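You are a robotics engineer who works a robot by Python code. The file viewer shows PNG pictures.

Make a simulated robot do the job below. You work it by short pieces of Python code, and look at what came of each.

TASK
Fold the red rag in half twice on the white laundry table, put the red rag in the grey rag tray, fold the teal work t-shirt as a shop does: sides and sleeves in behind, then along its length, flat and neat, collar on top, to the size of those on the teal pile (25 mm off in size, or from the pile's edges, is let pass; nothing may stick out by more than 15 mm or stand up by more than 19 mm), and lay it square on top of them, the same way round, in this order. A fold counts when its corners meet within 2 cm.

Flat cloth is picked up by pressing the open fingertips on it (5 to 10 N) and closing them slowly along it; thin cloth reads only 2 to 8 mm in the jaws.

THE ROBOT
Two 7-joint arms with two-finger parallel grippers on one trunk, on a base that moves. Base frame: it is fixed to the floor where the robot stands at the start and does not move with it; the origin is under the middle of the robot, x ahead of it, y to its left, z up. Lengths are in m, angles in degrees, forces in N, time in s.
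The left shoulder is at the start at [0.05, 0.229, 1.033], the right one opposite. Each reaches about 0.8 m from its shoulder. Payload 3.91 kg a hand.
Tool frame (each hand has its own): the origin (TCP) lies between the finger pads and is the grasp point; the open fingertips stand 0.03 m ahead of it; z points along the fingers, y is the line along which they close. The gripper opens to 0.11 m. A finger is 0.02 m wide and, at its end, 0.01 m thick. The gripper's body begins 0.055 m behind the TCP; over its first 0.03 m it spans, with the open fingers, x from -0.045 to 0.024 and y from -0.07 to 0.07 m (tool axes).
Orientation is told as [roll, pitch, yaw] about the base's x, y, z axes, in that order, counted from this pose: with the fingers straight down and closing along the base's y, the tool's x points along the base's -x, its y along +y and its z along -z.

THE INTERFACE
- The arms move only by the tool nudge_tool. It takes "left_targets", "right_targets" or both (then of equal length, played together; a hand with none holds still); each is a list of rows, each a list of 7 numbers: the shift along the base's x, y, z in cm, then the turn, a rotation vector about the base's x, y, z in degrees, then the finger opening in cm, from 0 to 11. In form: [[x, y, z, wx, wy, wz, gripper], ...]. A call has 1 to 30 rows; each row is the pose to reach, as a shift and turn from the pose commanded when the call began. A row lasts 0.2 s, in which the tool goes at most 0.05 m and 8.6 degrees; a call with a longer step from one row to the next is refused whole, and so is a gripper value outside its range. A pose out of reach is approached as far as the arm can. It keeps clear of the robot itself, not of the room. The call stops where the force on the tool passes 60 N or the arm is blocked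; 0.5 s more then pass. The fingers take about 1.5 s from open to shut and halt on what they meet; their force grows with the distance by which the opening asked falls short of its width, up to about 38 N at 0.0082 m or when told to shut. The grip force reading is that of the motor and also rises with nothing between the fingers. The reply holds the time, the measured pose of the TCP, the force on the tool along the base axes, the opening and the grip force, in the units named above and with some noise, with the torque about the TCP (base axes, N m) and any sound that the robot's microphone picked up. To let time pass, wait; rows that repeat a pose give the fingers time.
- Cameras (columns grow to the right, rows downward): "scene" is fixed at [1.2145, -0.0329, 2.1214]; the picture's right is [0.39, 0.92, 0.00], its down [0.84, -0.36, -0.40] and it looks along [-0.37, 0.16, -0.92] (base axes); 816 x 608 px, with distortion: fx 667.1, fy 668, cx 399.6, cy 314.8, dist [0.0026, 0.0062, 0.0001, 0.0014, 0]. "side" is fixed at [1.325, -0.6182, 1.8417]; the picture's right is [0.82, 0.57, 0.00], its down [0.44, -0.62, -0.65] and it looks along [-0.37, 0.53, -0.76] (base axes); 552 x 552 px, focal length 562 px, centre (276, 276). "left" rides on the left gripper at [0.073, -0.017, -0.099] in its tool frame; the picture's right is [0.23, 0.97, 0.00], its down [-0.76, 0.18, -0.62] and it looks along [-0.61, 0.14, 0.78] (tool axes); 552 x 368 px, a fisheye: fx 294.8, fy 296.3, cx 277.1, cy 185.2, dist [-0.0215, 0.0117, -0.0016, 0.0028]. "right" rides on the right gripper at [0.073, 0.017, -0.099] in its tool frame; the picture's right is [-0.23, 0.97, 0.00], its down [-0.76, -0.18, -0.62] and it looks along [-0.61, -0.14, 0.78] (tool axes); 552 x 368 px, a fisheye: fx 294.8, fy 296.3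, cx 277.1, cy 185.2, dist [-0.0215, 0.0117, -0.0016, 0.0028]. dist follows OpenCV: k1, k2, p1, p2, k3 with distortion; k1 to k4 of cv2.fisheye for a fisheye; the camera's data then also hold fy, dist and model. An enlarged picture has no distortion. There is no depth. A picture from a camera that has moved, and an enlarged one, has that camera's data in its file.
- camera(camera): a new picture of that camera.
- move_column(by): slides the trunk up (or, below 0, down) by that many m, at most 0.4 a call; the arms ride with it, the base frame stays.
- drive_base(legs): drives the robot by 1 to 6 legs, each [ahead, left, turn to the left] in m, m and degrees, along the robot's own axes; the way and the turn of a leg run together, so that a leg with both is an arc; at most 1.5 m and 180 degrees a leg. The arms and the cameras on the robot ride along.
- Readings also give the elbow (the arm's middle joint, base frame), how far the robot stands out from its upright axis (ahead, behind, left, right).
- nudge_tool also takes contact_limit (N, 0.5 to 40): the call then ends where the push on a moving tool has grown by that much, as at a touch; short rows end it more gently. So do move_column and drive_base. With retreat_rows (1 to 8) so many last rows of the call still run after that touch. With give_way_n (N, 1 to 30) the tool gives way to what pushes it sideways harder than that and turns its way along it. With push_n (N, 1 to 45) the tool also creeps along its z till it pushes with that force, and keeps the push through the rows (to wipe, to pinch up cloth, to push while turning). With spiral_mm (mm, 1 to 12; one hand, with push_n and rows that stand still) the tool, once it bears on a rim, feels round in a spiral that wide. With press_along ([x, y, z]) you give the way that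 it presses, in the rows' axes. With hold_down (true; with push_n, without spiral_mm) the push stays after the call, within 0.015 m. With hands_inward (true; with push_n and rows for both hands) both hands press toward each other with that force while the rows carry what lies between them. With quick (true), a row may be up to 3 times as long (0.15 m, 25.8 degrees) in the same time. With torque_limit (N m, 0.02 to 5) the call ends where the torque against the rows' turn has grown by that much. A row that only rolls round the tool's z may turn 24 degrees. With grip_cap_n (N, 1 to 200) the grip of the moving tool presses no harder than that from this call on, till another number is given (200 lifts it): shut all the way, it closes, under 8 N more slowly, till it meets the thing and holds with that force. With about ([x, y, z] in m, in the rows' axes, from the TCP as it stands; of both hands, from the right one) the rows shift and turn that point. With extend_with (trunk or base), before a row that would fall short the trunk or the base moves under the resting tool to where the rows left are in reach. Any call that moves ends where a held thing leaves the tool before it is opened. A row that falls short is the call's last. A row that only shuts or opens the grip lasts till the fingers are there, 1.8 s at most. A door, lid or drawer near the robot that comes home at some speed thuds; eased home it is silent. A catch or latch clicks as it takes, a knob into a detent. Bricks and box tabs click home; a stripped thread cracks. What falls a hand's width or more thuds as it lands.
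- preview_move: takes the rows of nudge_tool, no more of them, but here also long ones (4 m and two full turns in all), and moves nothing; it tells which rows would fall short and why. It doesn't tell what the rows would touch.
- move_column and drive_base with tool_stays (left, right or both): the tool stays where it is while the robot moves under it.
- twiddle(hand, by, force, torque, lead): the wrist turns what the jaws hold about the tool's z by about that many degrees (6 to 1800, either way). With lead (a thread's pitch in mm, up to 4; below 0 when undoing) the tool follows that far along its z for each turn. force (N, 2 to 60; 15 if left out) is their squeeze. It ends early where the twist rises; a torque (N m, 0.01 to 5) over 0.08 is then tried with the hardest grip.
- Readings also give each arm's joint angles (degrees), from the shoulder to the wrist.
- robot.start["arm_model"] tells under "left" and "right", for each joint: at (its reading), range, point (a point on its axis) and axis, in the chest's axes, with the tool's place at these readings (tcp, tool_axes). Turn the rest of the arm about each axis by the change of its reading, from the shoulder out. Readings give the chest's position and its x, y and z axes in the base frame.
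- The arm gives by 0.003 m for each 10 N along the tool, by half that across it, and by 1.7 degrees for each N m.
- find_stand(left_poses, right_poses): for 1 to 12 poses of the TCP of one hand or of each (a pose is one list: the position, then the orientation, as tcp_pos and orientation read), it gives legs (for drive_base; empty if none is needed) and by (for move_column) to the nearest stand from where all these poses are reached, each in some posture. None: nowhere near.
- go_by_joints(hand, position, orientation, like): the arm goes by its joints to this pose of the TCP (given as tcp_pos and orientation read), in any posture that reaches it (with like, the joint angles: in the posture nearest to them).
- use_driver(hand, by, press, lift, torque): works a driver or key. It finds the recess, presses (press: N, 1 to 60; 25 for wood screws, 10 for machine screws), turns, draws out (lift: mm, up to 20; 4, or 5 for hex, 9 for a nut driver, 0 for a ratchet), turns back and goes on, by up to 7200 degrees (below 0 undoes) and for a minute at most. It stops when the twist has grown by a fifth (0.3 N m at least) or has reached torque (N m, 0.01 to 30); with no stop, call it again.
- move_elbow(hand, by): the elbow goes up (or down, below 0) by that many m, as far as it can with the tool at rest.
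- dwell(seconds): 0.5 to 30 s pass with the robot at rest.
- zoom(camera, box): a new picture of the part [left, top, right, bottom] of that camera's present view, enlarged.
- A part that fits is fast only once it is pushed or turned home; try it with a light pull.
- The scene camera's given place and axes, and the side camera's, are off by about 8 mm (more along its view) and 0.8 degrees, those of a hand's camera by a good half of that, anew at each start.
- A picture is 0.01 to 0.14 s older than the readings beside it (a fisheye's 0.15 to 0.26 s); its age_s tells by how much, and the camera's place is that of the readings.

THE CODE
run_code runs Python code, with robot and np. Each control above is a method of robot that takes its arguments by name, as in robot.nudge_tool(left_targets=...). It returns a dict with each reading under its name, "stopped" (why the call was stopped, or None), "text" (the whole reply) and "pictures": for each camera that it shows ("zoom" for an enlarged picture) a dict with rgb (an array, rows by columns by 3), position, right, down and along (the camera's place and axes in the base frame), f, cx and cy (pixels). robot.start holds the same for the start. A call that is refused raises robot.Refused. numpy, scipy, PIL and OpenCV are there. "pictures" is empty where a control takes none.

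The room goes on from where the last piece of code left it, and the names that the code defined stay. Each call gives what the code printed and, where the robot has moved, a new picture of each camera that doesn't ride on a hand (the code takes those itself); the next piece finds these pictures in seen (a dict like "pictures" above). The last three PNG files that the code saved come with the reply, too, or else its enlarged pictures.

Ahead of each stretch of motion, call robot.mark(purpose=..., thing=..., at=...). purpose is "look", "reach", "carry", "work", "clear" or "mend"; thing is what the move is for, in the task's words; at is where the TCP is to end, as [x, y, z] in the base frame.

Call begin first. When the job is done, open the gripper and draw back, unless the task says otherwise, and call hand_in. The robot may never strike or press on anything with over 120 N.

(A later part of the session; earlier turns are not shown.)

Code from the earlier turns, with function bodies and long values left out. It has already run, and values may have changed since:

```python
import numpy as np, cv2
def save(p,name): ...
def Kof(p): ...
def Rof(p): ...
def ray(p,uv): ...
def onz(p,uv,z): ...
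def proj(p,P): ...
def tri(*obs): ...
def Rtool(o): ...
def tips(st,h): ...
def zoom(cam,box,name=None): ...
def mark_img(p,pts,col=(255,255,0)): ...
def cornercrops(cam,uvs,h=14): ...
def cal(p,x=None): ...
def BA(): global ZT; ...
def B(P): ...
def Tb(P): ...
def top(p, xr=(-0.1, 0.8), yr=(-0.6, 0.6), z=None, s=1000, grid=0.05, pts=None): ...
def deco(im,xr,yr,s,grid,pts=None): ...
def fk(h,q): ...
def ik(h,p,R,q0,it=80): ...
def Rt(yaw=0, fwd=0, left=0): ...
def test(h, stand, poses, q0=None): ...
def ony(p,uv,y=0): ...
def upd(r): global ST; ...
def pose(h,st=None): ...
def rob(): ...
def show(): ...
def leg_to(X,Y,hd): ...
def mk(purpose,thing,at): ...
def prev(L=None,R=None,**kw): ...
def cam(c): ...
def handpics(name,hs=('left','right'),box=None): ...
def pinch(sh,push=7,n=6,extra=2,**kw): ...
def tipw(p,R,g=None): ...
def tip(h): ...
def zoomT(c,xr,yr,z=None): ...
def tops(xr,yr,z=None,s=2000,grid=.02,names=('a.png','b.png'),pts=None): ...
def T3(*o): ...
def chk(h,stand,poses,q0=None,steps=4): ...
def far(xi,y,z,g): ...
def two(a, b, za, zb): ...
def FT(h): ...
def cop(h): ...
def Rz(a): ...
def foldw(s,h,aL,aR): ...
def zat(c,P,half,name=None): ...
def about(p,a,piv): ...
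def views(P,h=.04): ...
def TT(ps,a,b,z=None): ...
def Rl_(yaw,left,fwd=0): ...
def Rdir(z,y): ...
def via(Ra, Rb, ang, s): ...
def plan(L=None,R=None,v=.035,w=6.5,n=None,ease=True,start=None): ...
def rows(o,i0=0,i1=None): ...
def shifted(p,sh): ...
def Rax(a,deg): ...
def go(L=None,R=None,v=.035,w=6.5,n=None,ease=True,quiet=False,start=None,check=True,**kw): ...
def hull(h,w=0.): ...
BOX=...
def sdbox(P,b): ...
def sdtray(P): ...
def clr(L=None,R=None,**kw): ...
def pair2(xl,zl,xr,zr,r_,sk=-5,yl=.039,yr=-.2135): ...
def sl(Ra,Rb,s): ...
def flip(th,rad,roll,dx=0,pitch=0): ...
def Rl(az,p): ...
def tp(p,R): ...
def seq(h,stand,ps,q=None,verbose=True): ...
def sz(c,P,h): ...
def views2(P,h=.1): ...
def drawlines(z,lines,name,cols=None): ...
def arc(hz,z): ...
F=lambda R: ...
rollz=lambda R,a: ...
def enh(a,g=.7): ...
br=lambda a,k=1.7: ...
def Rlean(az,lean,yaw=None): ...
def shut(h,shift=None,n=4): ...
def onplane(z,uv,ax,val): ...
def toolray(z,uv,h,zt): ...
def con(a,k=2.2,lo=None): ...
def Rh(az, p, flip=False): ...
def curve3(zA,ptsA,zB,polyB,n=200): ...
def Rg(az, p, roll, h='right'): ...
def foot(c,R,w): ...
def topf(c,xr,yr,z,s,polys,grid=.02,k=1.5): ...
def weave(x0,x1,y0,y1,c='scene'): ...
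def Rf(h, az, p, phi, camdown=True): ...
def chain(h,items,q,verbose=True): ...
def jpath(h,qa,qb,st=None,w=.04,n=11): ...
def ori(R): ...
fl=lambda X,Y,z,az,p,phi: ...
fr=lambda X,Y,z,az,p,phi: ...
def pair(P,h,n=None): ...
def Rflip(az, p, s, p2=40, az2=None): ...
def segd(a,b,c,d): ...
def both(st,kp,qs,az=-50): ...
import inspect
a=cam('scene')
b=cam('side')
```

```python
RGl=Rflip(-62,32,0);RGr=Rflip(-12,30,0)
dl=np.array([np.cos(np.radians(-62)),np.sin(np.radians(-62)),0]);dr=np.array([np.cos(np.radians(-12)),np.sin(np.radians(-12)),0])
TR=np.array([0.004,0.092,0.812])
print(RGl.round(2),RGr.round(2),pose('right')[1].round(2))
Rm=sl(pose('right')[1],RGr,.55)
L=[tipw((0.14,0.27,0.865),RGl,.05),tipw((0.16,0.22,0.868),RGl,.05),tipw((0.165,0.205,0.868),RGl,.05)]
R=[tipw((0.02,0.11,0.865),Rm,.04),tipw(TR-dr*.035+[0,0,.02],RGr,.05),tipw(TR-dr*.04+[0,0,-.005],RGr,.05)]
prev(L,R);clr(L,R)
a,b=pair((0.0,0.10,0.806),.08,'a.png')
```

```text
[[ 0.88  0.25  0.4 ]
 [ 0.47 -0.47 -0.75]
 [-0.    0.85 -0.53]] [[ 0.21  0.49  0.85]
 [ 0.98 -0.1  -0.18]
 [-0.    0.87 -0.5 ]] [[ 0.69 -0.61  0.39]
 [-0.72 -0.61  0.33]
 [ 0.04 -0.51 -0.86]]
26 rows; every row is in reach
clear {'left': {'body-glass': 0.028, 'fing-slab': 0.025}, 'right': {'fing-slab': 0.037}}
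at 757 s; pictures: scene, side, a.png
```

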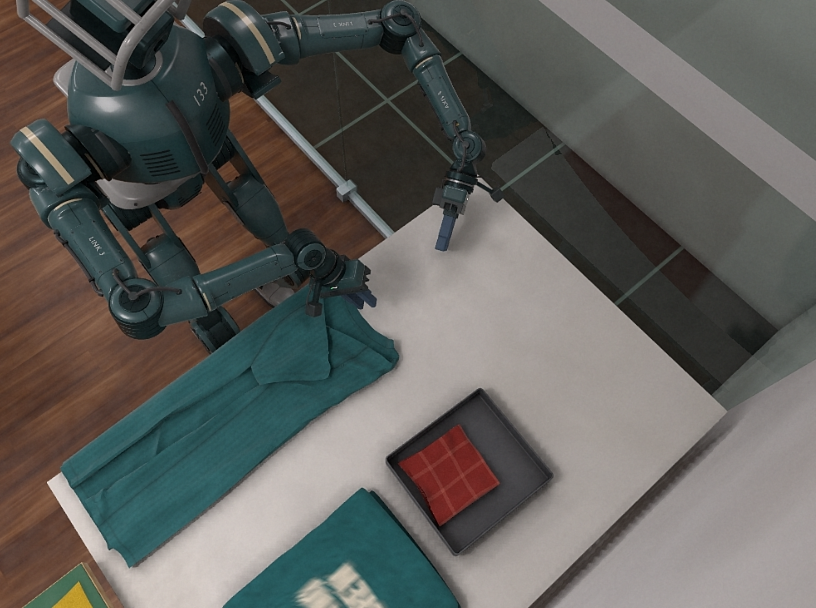

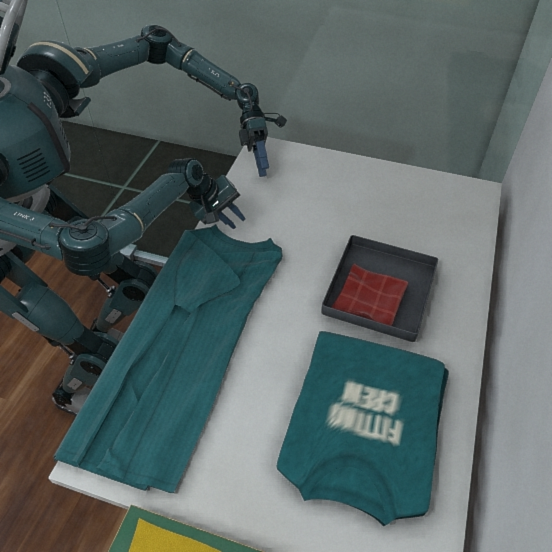

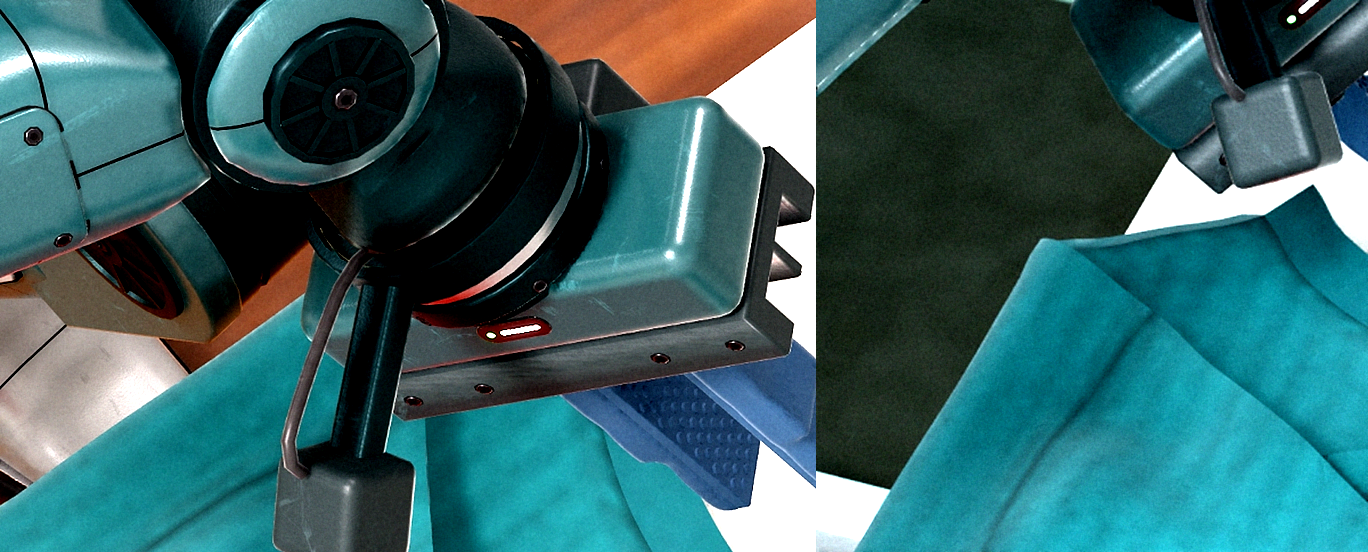

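```python
mk('reach','teal work t-shirt',TR)
r=go(L,R,v=.03,quiet=False)
z1,z2,z5,z4=views2((0.0,0.10,0.806),.09)
```

```text
t 762.7 stopped None robot [-0.409  0.015  3.85   1.1  ]
  left [0.1524 0.2275 0.8845] z [ 0.4  -0.75 -0.53] y [ 0.25 -0.47  0.85] w 0.0505 F [-0.2  0.3 -0.2] gf 0.1 elb [-0.19  0.49  1.05] [ 77  52 -92  83 -44  36  24]
  right [-0.0615  0.1056  0.8221] z [ 0.85 -0.18 -0.5 ] y [ 0.49 -0.1   0.87] w 0.0488 F [-0.3 -0.7 -0.4] gf 0.0 elb [-0.08 -0.05  1.1 ] [  92  -24 -126  102 -130  106   60]
at 763 s; pictures: scene, side, a.png, b.png, c.png
```

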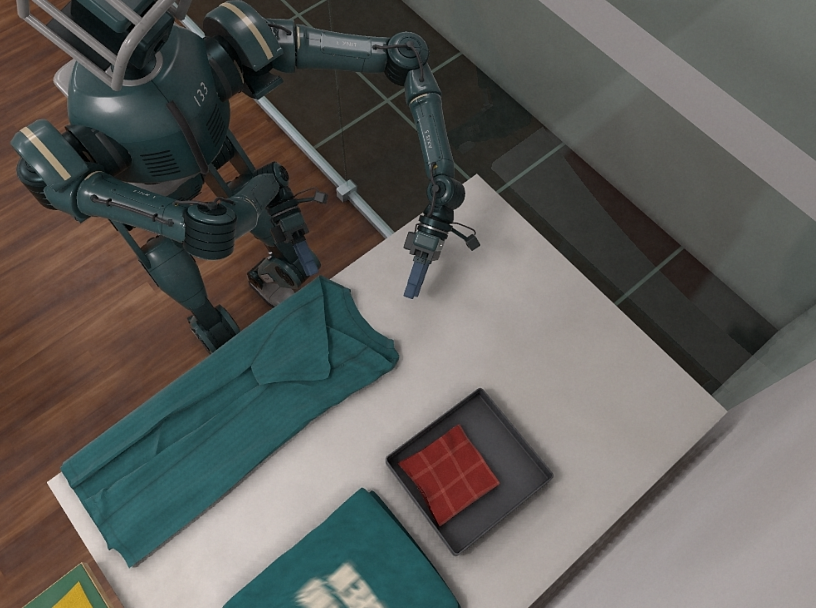

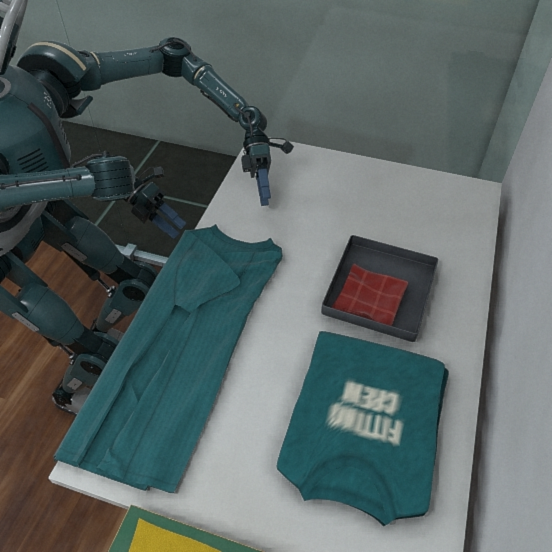

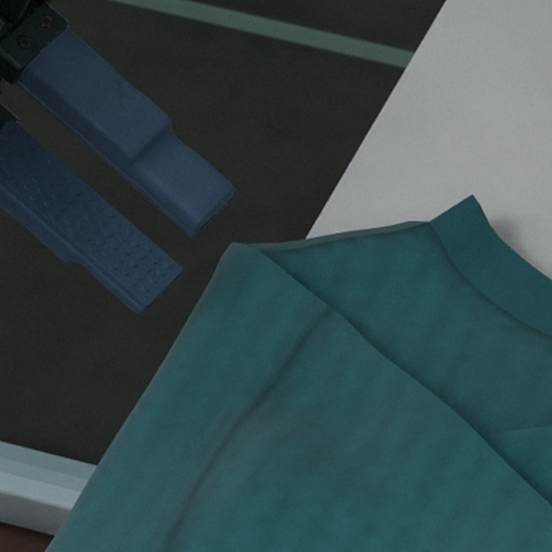

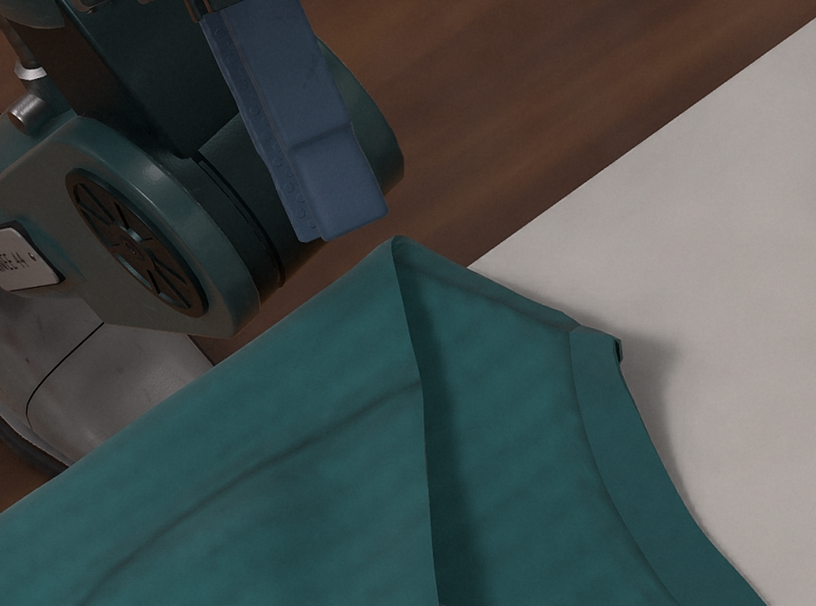

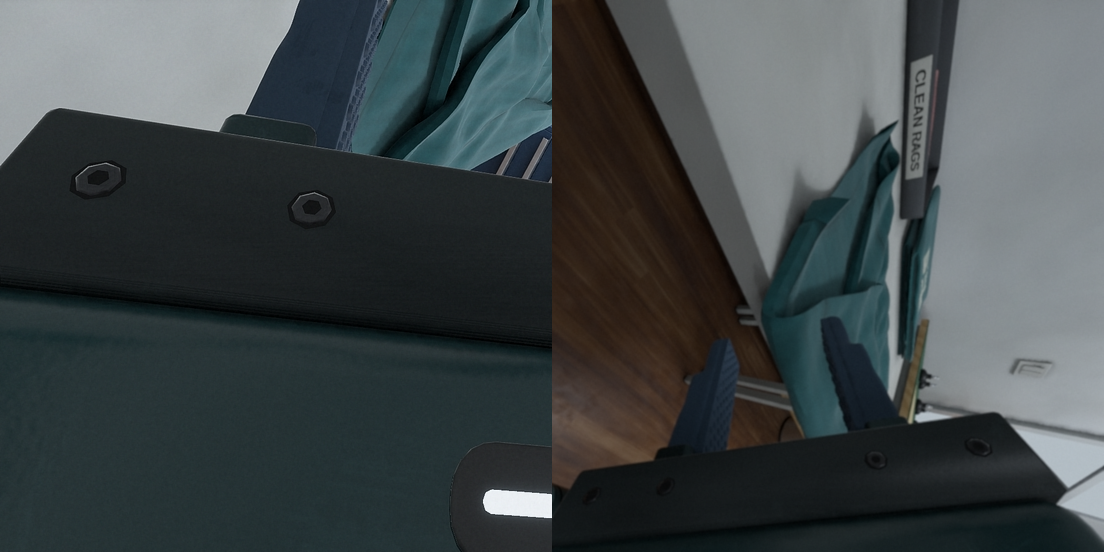

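```python
print('corner',T3((z1,(234,243)),(z2,(398,236))))
print('flap edge/seam',T3((z1,(334,308)),(z2,(421,381))))
print('HPS',T3((z1,(430,222)),(z2,(578,326))))
print('upper tip outer corners',T3((z1,(235,189)),(z2,(388,213))),T3((z1,(201,225)),(z2,(329,239))))
p,Rr=pose('right');w=.0488
for sx in(.01,-.01): print((p+Rr@[sx,w/2+.01,.03]).round(4),(p+Rr@[sx,-w/2,.03]).round(4))
zr=robot.zoom(camera='right',box=[150,110,390,400-32])['pictures']['zoom']
save(br(np.rot90(zr['rgb'],1),2),'a.png');print(zr['rgb'].shape)
save(br(np.rot90(cam('left')['rgb'],1),1.5),'b.png')
```

```text
corner (array([-0.0204,  0.1116,  0.8037]), array([0.0002, 0.0002]))
flap edge/seam (array([0.0268, 0.0854, 0.8145]), array([0.0005, 0.0005]))
HPS (array([0.0407, 0.132 , 0.8127]), array([0.0001, 0.0001]))
upper tip outer corners (array([-0.0135,  0.1063,  0.8352]), array([0.0002, 0.0002])) (array([-0.0173,  0.088 ,  0.8355]), array([0.0004, 0.0004]))
[-0.0172  0.1065  0.8369] [-0.046   0.1126  0.786 ]
[-0.0213  0.0869  0.8369] [-0.0501  0.093   0.786 ]
(552, 552, 3)
at 763 s; pictures: a.png, b.png
```

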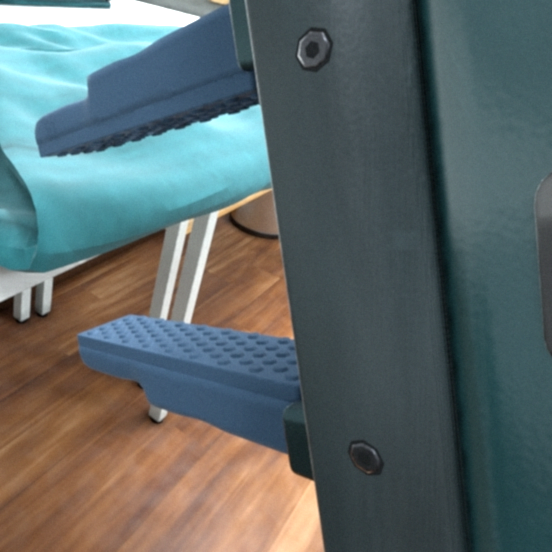

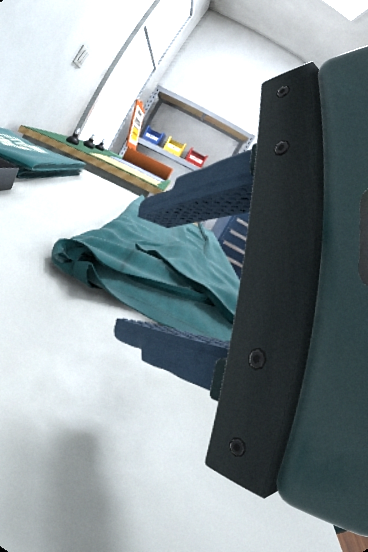

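```python
TR=np.array([-0.002,0.087,0.812])
R=[tipw(TR-dr*.012+[0,0,-.004],RGr,.049),tipw(TR+[0,0,-.002],RGr,.049)]
prev(R=R);clr(R=R)
mk('reach','teal work t-shirt',TR)
r=go(R=R,v=.012,contact_limit=4)
zr=robot.zoom(camera='right',box=[150,110,390,368])['pictures']['zoom']
save(br(np.rot90(zr['rgb'],1),2),'a.png')
a,b=pair((0.0,0.10,0.806),.07,'b.png')
```

```text
2 rows; every row is in reach
clear {'right': {'fing-slab': 0.012}}
t 765.1 stopped None robot [-0.409  0.015  3.85   1.1  ]
  left [0.1526 0.2274 0.8843] z [ 0.4  -0.75 -0.53] y [ 0.25 -0.47  0.85] w 0.0505 F [-0.3  0.1 -0.2] gf 0.1 elb [-0.19  0.49  1.05] [ 77  52 -92  83 -44  36  24]
  right [-0.0273  0.0926  0.824 ] z [ 0.85 -0.18 -0.5 ] y [ 0.49 -0.1   0.87] w 0.0488 F [-0.3 -0.5 -0.7] gf 0.0 elb [-0.07 -0.07  1.11] [  94  -19 -127  102 -132  101   57]
at 765 s; pictures: scene, side, a.png, b.png
```

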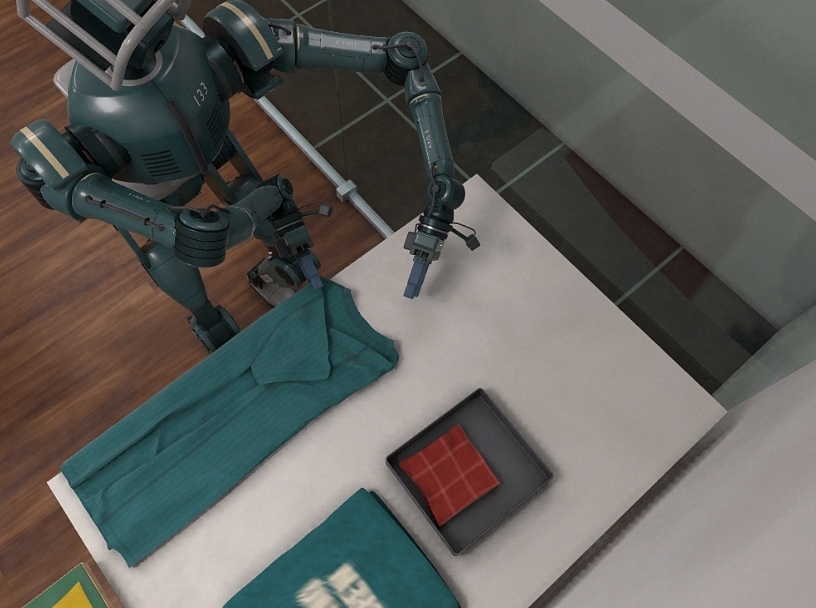

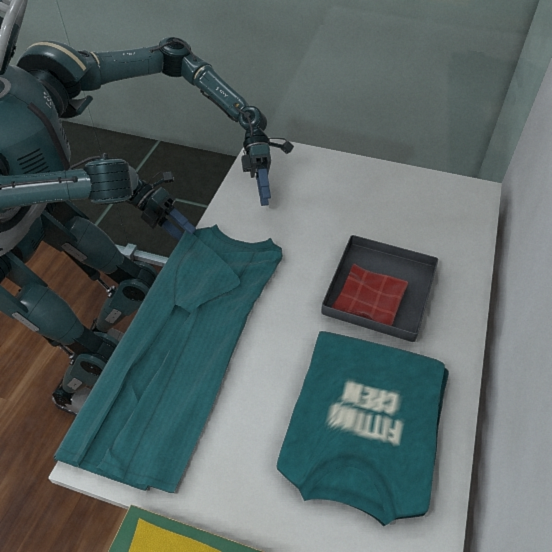

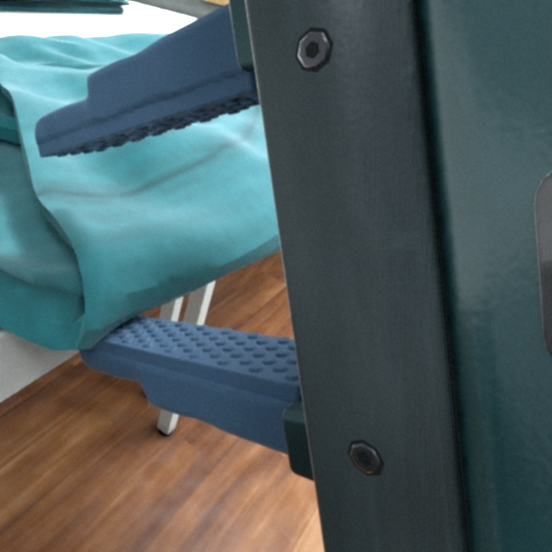

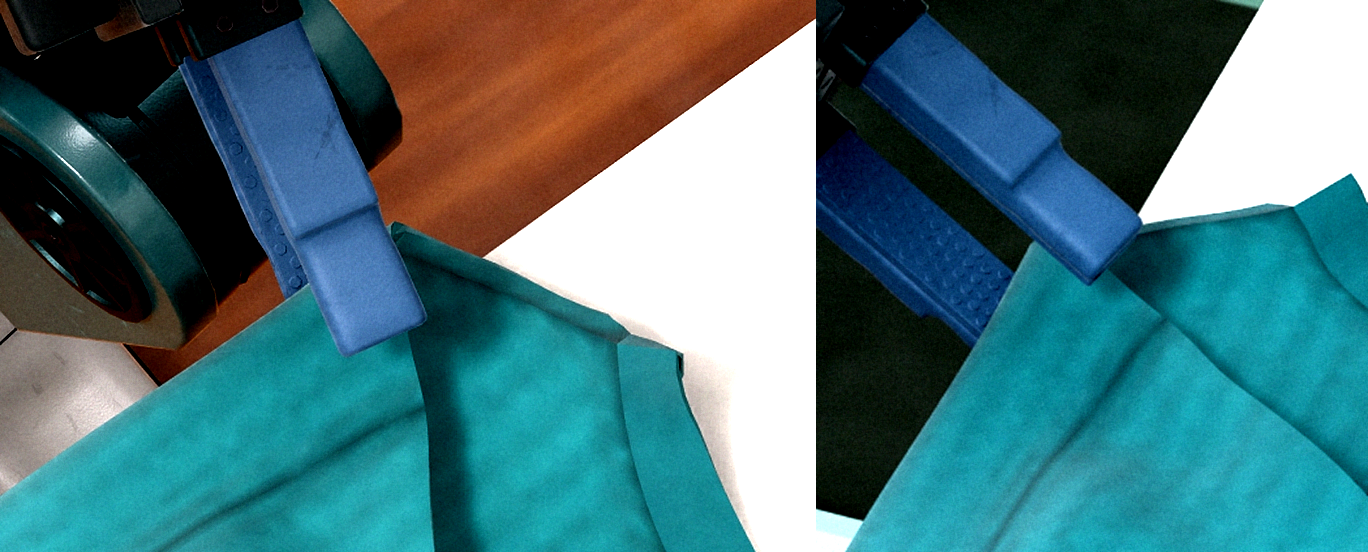

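```python
t=tip('right');print(t)
r=go(R=[tipw(t+[0,0,.0005],RGr,.02),tipw(t+[.001,0,.002],RGr,0)],n=6,quiet=True)
r=go(R=[(None,None,0)],n=2)
zr=robot.zoom(camera='right',box=[150,110,390,368])['pictures']['zoom']
save(br(np.rot90(zr['rgb'],1),2),'a.png')
a,b=pair((0.0,0.10,0.806),.07,'b.png')
```

```text
[-0.0019  0.0872  0.809 ]
t 772.1 stopped None robot [-0.409  0.015  3.85   1.1  ]
  left [0.1526 0.2274 0.8843] z [ 0.4  -0.75 -0.53] y [ 0.25 -0.47  0.85] w 0.0505 F [-0.2  0.3  0. ] gf 0.0 elb [-0.19  0.49  1.05] [ 77  52 -92  83 -44  36  24]
  right [-0.0266  0.0928  0.8258] z [ 0.85 -0.18 -0.49] y [ 0.48 -0.11  0.87] w 0.0066 F [-0.2 -0.6 -0.4] gf 11.3 elb [-0.07 -0.07  1.11] [  94  -19 -127  102 -131  102   58]
at 772 s; pictures: scene, side, a.png, b.png
```

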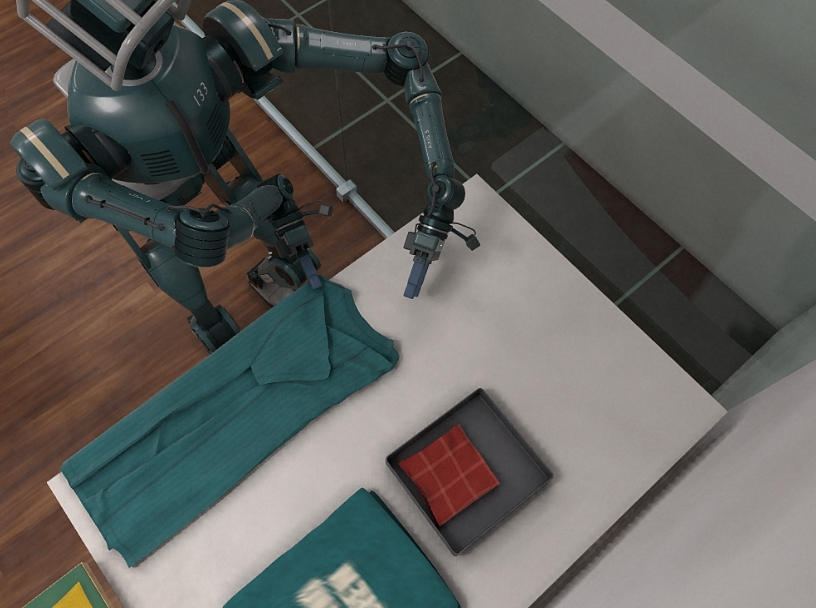

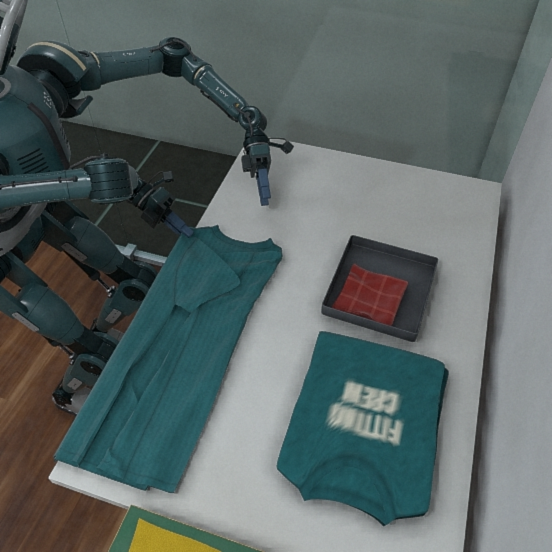

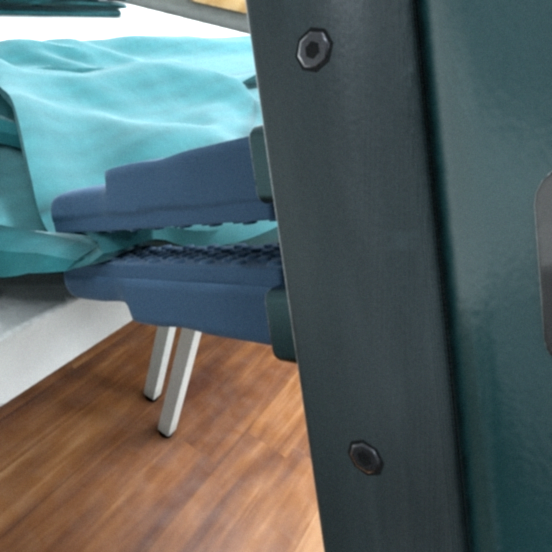

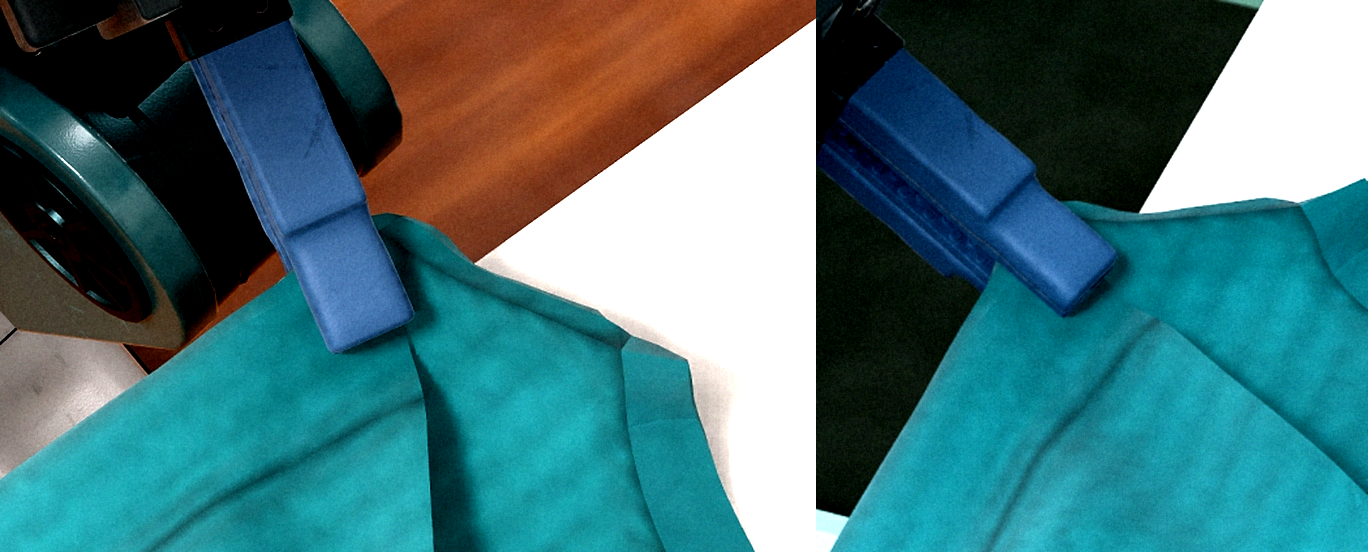

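```python
R=[tipw((0.004,0.083,0.86),RGr,0),tipw((0.034,0.06,0.925),RGr,0)]
L=[tipw((0.167,0.20,0.86),RGl,.05),tipw((0.172,0.19,0.842),RGl,.05)]
prev(L,R);clr(L,R)
mk('work','teal work t-shirt',(0.01,0.065,0.94))
r=go(L,R,v=.02)
z1,z2,z5,z4=views2((0.16,0.10,0.83),.13)
save(np.hstack([br(np.rot90(cam('left')['rgb'],1),1.5),br(np.rot90(cam('right')['rgb'],1),2)]),'c.png')
```

```text
5 rows; every row is in reach
clear {'left': {'body-slab': 0.03, 'fing-slab': 0.014}, 'right': {'fing-slab': 0.006}}
t 774.9 stopped None robot [-0.409  0.015  3.85   1.1  ]
  left [0.1594 0.2128 0.8573] z [ 0.39 -0.75 -0.53] y [ 0.25 -0.47  0.85] w 0.0505 F [-0.2  0.5 -0.4] gf 0.1 elb [-0.18  0.48  1.04] [ 74  48 -92  79 -44  35  22]
  right [0.0086 0.0648 0.9404] z [ 0.84 -0.18 -0.5 ] y [ 0.49 -0.1   0.86] w 0.0066 F [-0.2 -0.6 -0.9] gf 11.9 elb [-0.06 -0.14  1.19] [ 109   -6 -115  112 -125  101   47]
at 775 s; pictures: scene, side, a.png, b.png, c.png
```

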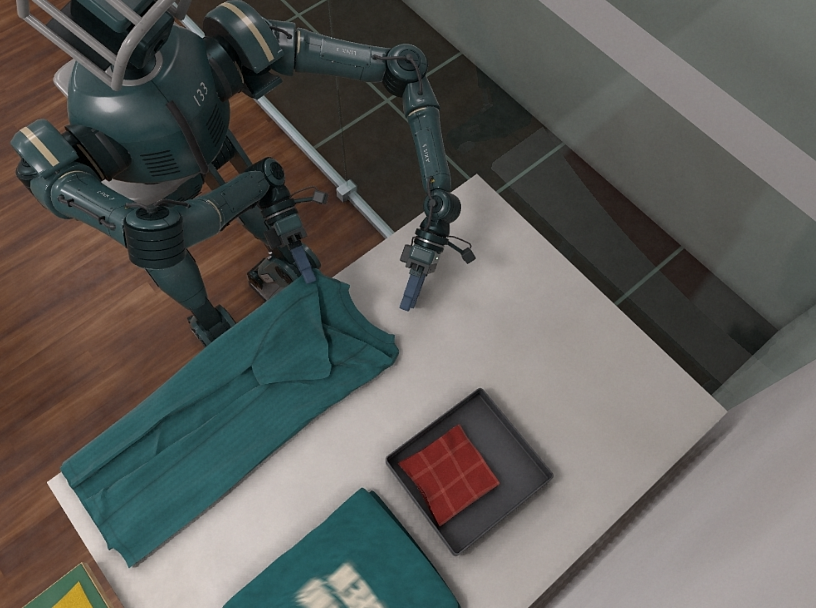

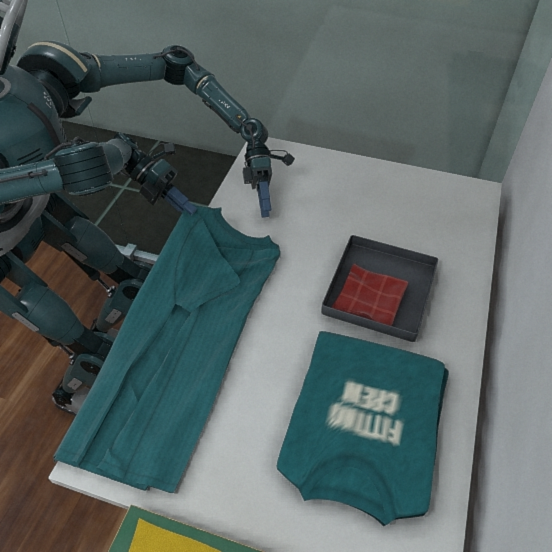

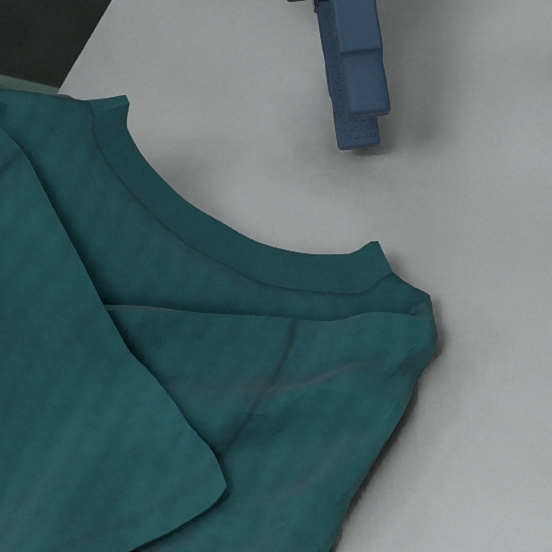

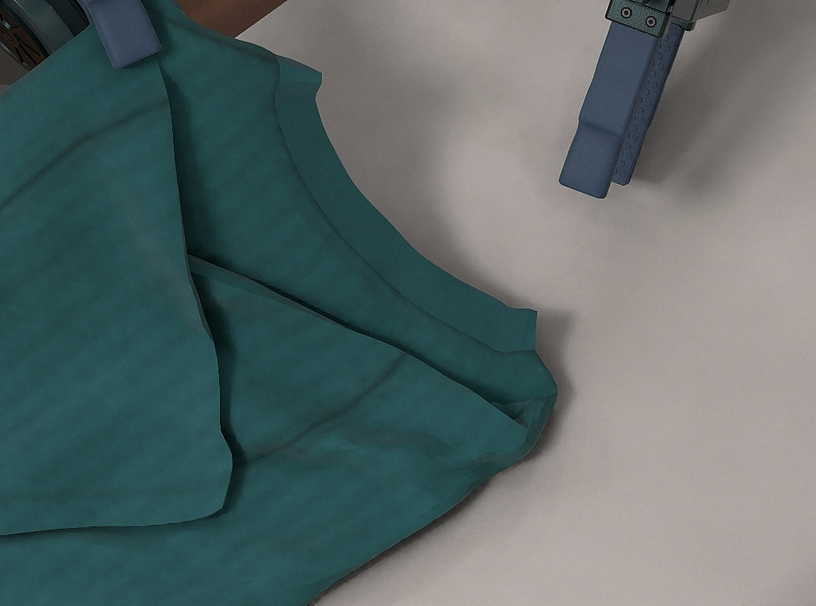

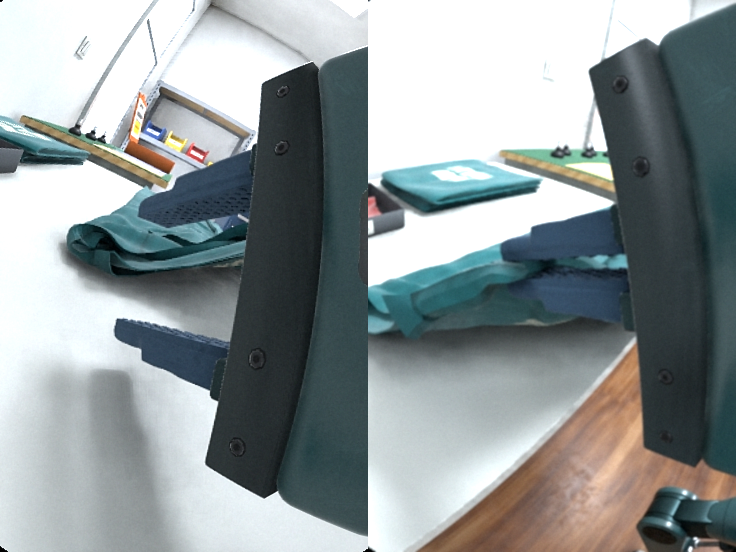

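```python
print('far peak',T3((z1,(377,241)),(z2,(537,311))))
print('far HPS',T3((z1,(391,273)),(z2,(535,350))))
print('far corner',T3((z1,(430,295)),(z2,(556,385))))
print('far flap seam',T3((z1,(294,318)),(z2,(407,351))))
print('near peak',T3((z1,(127,96)),(z2,(321,73))))
print('upper tip',T3((z1,(389,113)),(z2,(604,199))),T3((z1,(349,116)),(z2,(559,181))))
p,Rr=pose('left');w=.0505
for sx in(.01,-.01): print((p+Rr@[sx,w/2+.005,.03]).round(4),(p+Rr@[sx,-w/2-.01,.03]).round(4))
zl=robot.zoom(camera='left',box=[180,40,400,260])['pictures']['zoom'];zl['cam']='left'
save(br(np.rot90(zl['rgb'],1),1.5),'a.png');print(zl['rgb'].shape)
zr=sz('right',(0.2,0.10,0.815),.07);save(br(np.rot90(zr['rgb'],1),2),'b.png')
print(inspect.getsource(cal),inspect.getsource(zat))
```

```text
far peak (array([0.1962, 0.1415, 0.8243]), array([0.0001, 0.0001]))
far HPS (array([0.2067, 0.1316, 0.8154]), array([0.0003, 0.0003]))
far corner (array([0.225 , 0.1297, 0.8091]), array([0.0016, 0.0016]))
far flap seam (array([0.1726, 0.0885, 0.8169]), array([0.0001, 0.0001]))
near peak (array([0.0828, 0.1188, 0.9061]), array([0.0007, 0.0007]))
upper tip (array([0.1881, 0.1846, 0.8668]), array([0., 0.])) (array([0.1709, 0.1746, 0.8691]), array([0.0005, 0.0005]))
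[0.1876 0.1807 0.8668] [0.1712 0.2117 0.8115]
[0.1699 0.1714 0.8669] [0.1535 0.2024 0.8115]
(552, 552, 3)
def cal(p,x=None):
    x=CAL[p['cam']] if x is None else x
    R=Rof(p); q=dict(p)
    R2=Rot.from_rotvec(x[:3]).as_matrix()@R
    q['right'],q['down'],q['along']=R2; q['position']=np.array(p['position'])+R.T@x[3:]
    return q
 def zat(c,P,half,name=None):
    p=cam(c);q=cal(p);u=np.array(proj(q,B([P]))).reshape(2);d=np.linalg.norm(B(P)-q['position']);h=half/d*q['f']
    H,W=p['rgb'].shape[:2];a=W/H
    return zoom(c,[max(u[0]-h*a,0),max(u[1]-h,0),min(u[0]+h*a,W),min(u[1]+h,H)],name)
at 775 s; pictures: a.png, b.png
```

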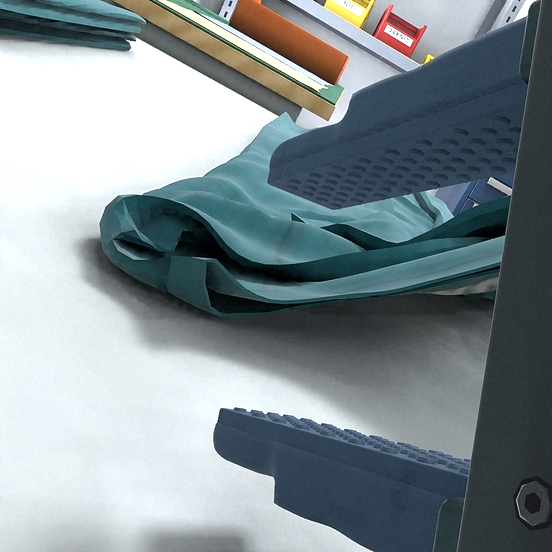

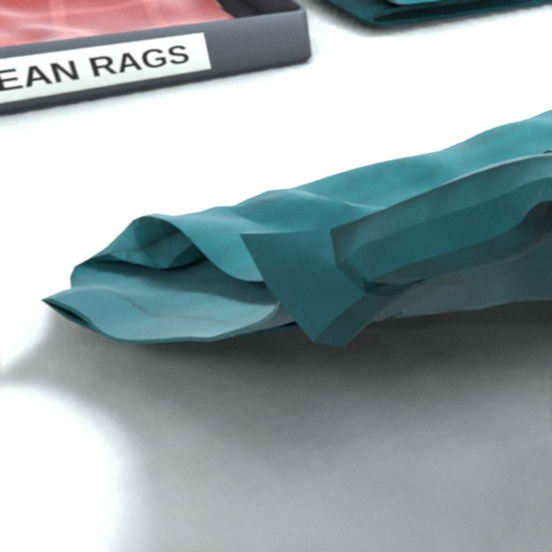

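```python
RGl=Rflip(-58,30,0);dl=np.array([np.cos(np.radians(-58)),np.sin(np.radians(-58)),0])
def lowtip(p,Rr,w):  # tip centre for the lower finger's outer tip edge at p
    return np.array(p,float)+Rr[:,1]*(w/2+.01)
RGr2=Rflip(-12,36,0)
R=[tipw((0.05,0.052,0.947),sl(RGr,RGr2,.5),0),tipw((0.064,0.045,0.965),RGr2,0)]
L=[tipw(lowtip((0.155,0.185,0.808),RGl,.06),RGl,.06),tipw(lowtip((0.152,0.165,0.8035),RGl,.07),RGl,.07)]
prev(L,R);clr(L,R)
mk('reach','teal work t-shirt',(0.21,0.09,0.85))
r=go(L,R,v=.015)
z1,z2,z5,z4=views2((0.16,0.10,0.83),.13)
zl=robot.zoom(camera='left',box=[150,60,400,310])['pictures']['zoom'];zl['cam']='left'
zr=sz('right',(0.2,0.10,0.815),.08)
save(np.hstack([br(np.rot90(zl['rgb'],1),1.5),br(np.rot90(zr['rgb'],1),2)]),'c.png')
```

```text
2 rows; every row is in reach
clear {'left': {'body-slab': 0.026, 'fing-slab': 0.005}, 'right': {}}
t 776.6 stopped None robot [-0.409  0.015  3.85   1.1  ]
  left [0.1506 0.168  0.8584] z [ 0.46 -0.73 -0.5 ] y [ 0.27 -0.42  0.87] w 0.0706 F [-0.4  0.  -0.4] gf 0.0 elb [-0.17  0.47  1.04] [ 77  46 -97  87 -48  22  32]
  right [0.0397 0.0502 0.9822] z [ 0.79 -0.17 -0.58] y [ 0.57 -0.13  0.81] w 0.0066 F [-0.2 -0.9 -0.9] gf 11.8 elb [-0.06 -0.19  1.22] [ 113    3 -110  112 -120   95   36]
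at 777 s; pictures: scene, side, a.png, b.png, c.png
```

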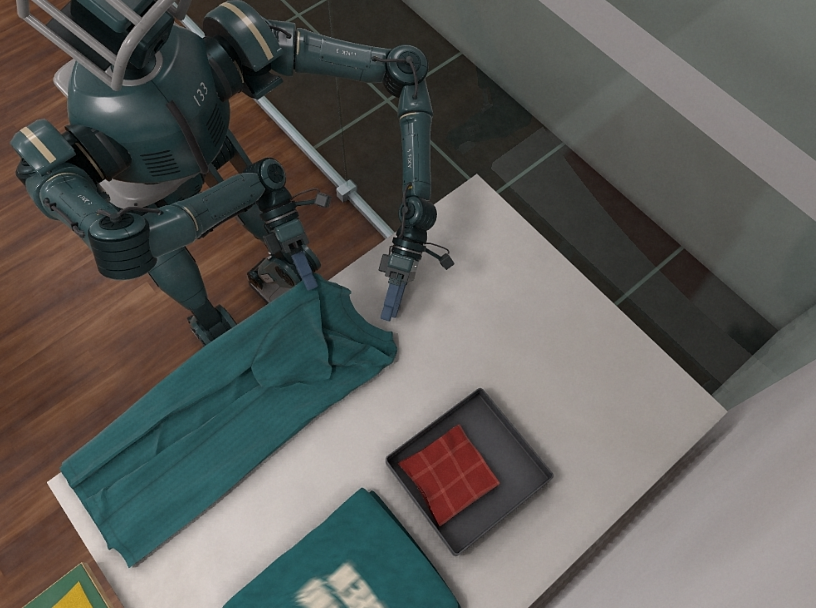

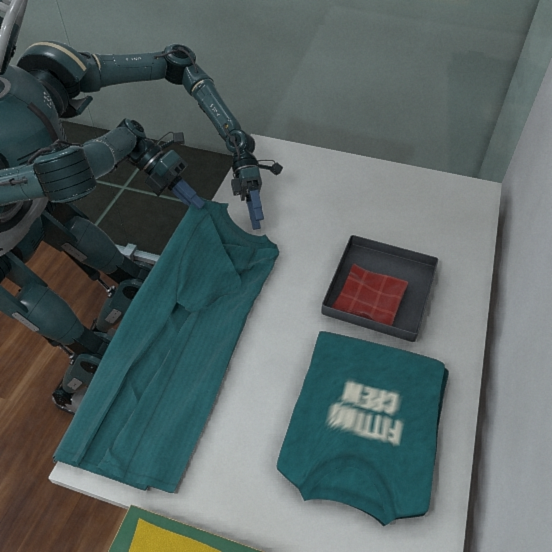

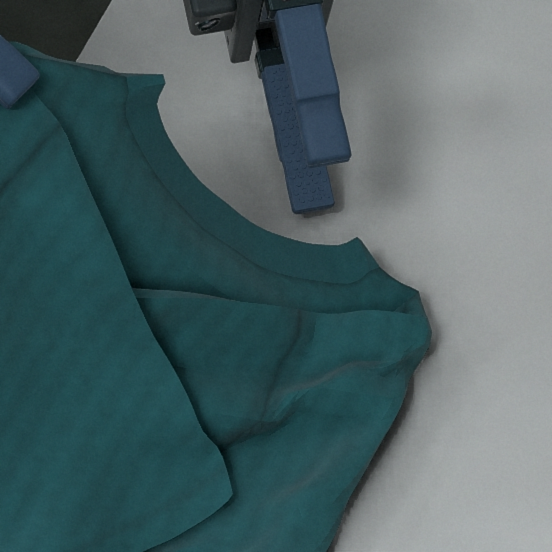

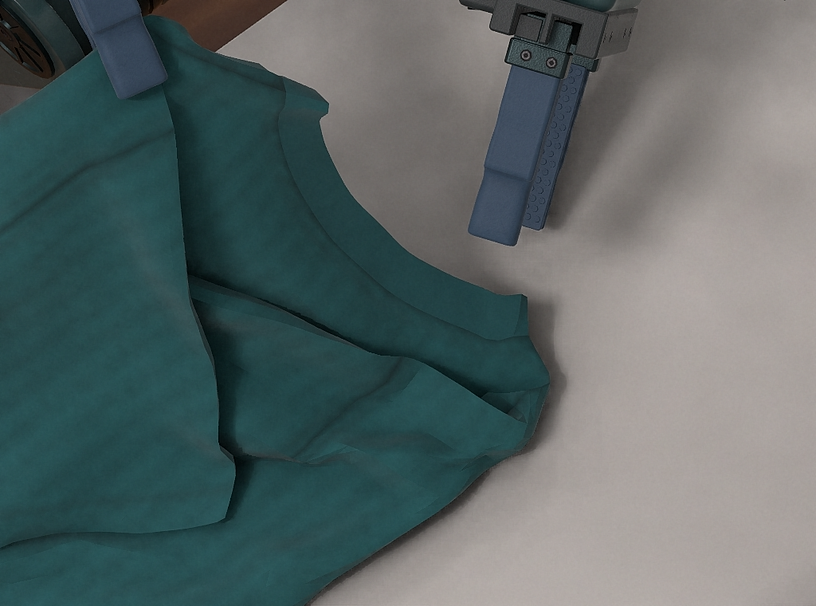

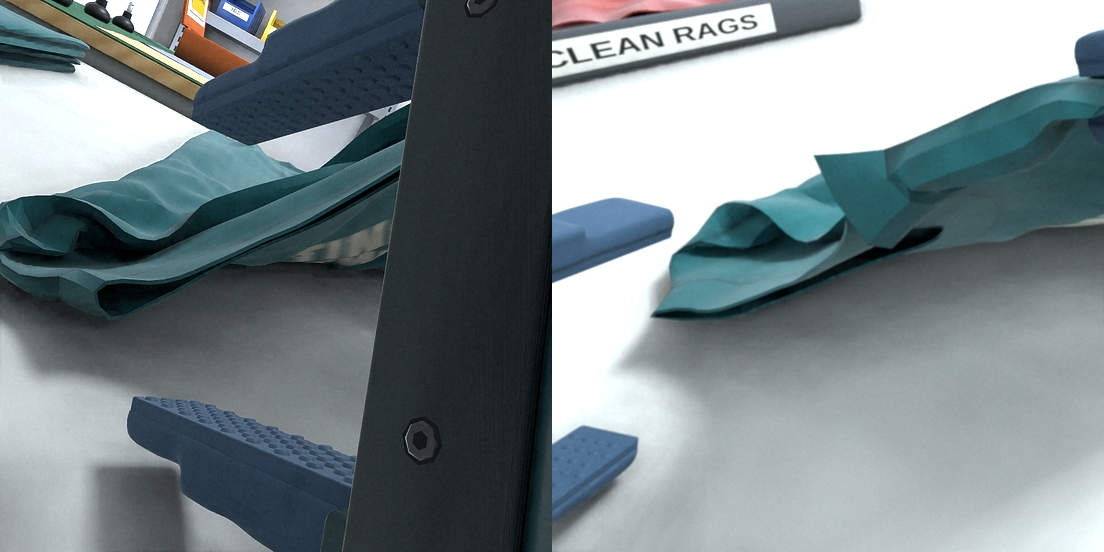

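```python
zr['cam']='right'
ur=lambda p,q:(p['rgb'].shape[1]-1-q[1],q[0])
print(zl['rgb'].shape,zr['rgb'].shape)
print('far peak',T3((z1,(357,237)),(z2,(526,295))),T3((zl,ur(zl,(97,290))),(zr,ur(zr,(100,316)))))
print('far HPS',T3((z1,(375,263)),(z2,(527,336))))
print('far corner',T3((z1,(419,291)),(z2,(549,379))))
print('far flap seam',T3((z1,(302,311)),(z2,(409,357))))
print('near peak',T3((z1,(163,75)),(z2,(328,104))))
def match(pa,A,pb,Bc):
    Bc=np.array(Bc,float);t=np.linspace(0,len(Bc)-1,200);Bs=np.c_[np.interp(t,range(len(Bc)),Bc[:,0]),np.interp(t,range(len(Bc)),Bc[:,1])]
    for a in A:
        res=[T3((pa,a),(pb,tuple(b))) for b in Bs];k=int(np.argmin([r_[1][0] for r_ in res]));print(a,Bs[k].round(),res[k])
match(zl,[ur(zl,q) for q in [(108,319),(140,307),(170,293),(210,267),(250,247),(300,222),(350,197)]],zr,[ur(zr,q) for q in [(103,319),(168,320),(238,297),(308,272),(390,238)]])
print('low finger',T3((zl,ur(zl,(134,397))),(zr,ur(zr,(583-552,426)))),T3((z1,(333,205)),(z2,(544,229))))
p,Rr=pose('left');w=.0706
for sx in(.01,-.01): print((p+Rr@[sx,-w/2,.03]).round(4),(p+Rr@[sx,-w/2-.01,.03]).round(4))
```

```text
(552, 552, 3) (552, 552, 3)
far peak (array([0.1861, 0.1433, 0.8217]), array([0.0007, 0.0007])) (array([0.185 , 0.1461, 0.8228]), array([0.0006, 0.0006]))
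far HPS (array([0.1994, 0.1323, 0.8187]), array([0.0014, 0.0014]))
far corner (array([0.2206, 0.1287, 0.8109]), array([0.0007, 0.0007]))
far flap seam (array([0.1783, 0.0852, 0.8269]), array([0.0002, 0.0002]))
near peak (array([0.1092, 0.1034, 0.9399]), array([0.0003, 0.0003]))
(232, 108) [231. 168.] (array([0.1808, 0.1291, 0.807 ]), array([0.0004, 0.0004]))
(244, 140) [231. 168.] (array([0.1736, 0.1296, 0.8158]), array([0.0006, 0.0006]))
(258, 170) [231. 167.] (array([0.1671, 0.1304, 0.8246]), array([0.0004, 0.0004]))
(284, 210) [231. 151.] (array([0.1597, 0.1347, 0.8391]), array([0., 0.]))
(304, 250) [231. 142.] (array([0.1522, 0.1371, 0.8507]), array([0., 0.]))
(329, 300) [232. 129.] (array([0.1435, 0.14  , 0.8643]), array([0., 0.]))
(354, 350) [232. 116.] (array([0.1353, 0.1426, 0.877 ]), array([0., 0.]))
low finger (array([0.1621, 0.1733, 0.8143]), array([0.0002, 0.0002])) (array([0.163 , 0.1732, 0.8078]), array([0.0005, 0.0005]))
[0.1635 0.1662 0.8128] [0.1608 0.1704 0.8042]
[0.1465 0.1556 0.8128] [0.1439 0.1598 0.8042]
at 777 s; pictures: none, as the robot has not moved
```

```python
L=[tipw(lowtip((0.157,0.125,0.8015),RGl,.07),RGl,.07),tipw(lowtip((0.166,0.09,0.8012),RGl,.07),RGl,.07)]
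prev(L);clr(L)
r=go(L,v=.015,contact_limit=4)
def lookL():
    z1=sz('side',(0.17,0.09,0.83),.1);z2=sz('scene',(0.17,0.09,0.83),.1)
    save(np.hstack([br(z2['rgb'][:552],1.5),br(z1['rgb'],1.5)]),'a.png')
    zl=robot.zoom(camera='left',box=[150,60,400,310])['pictures']['zoom'];zl['cam']='left'
    zr=sz('right',(0.2,0.10,0.815),.08)
    save(np.hstack([br(np.rot90(zl['rgb'],1),1.8),br(np.rot90(zr['rgb'],1),2)]),'c.png');return z1,z2,zl,zr
z1,z2,zl,zr=lookL()
```

```text
3 rows; every row is in reach
clear {'left': {'body-slab': 0.024, 'fing-slab': 0.003}}
t 780.0 stopped None robot [-0.409  0.015  3.85   1.1  ]
  left [0.1639 0.093  0.8544] z [ 0.46 -0.74 -0.5 ] y [ 0.27 -0.42  0.87] w 0.0706 F [-0.1  0.3 -0.5] gf 0.1 elb [-0.13  0.43  1.06] [  82   35 -105   84  -51   14   41]
  right [0.0399 0.05   0.9826] z [ 0.79 -0.17 -0.58] y [ 0.57 -0.13  0.81] w 0.0066 F [-0.3 -1.  -1. ] gf 11.8 elb [-0.06 -0.19  1.22] [ 113    3 -110  112 -120   95   36]
at 781 s; pictures: scene, side, a.png, c.png
```

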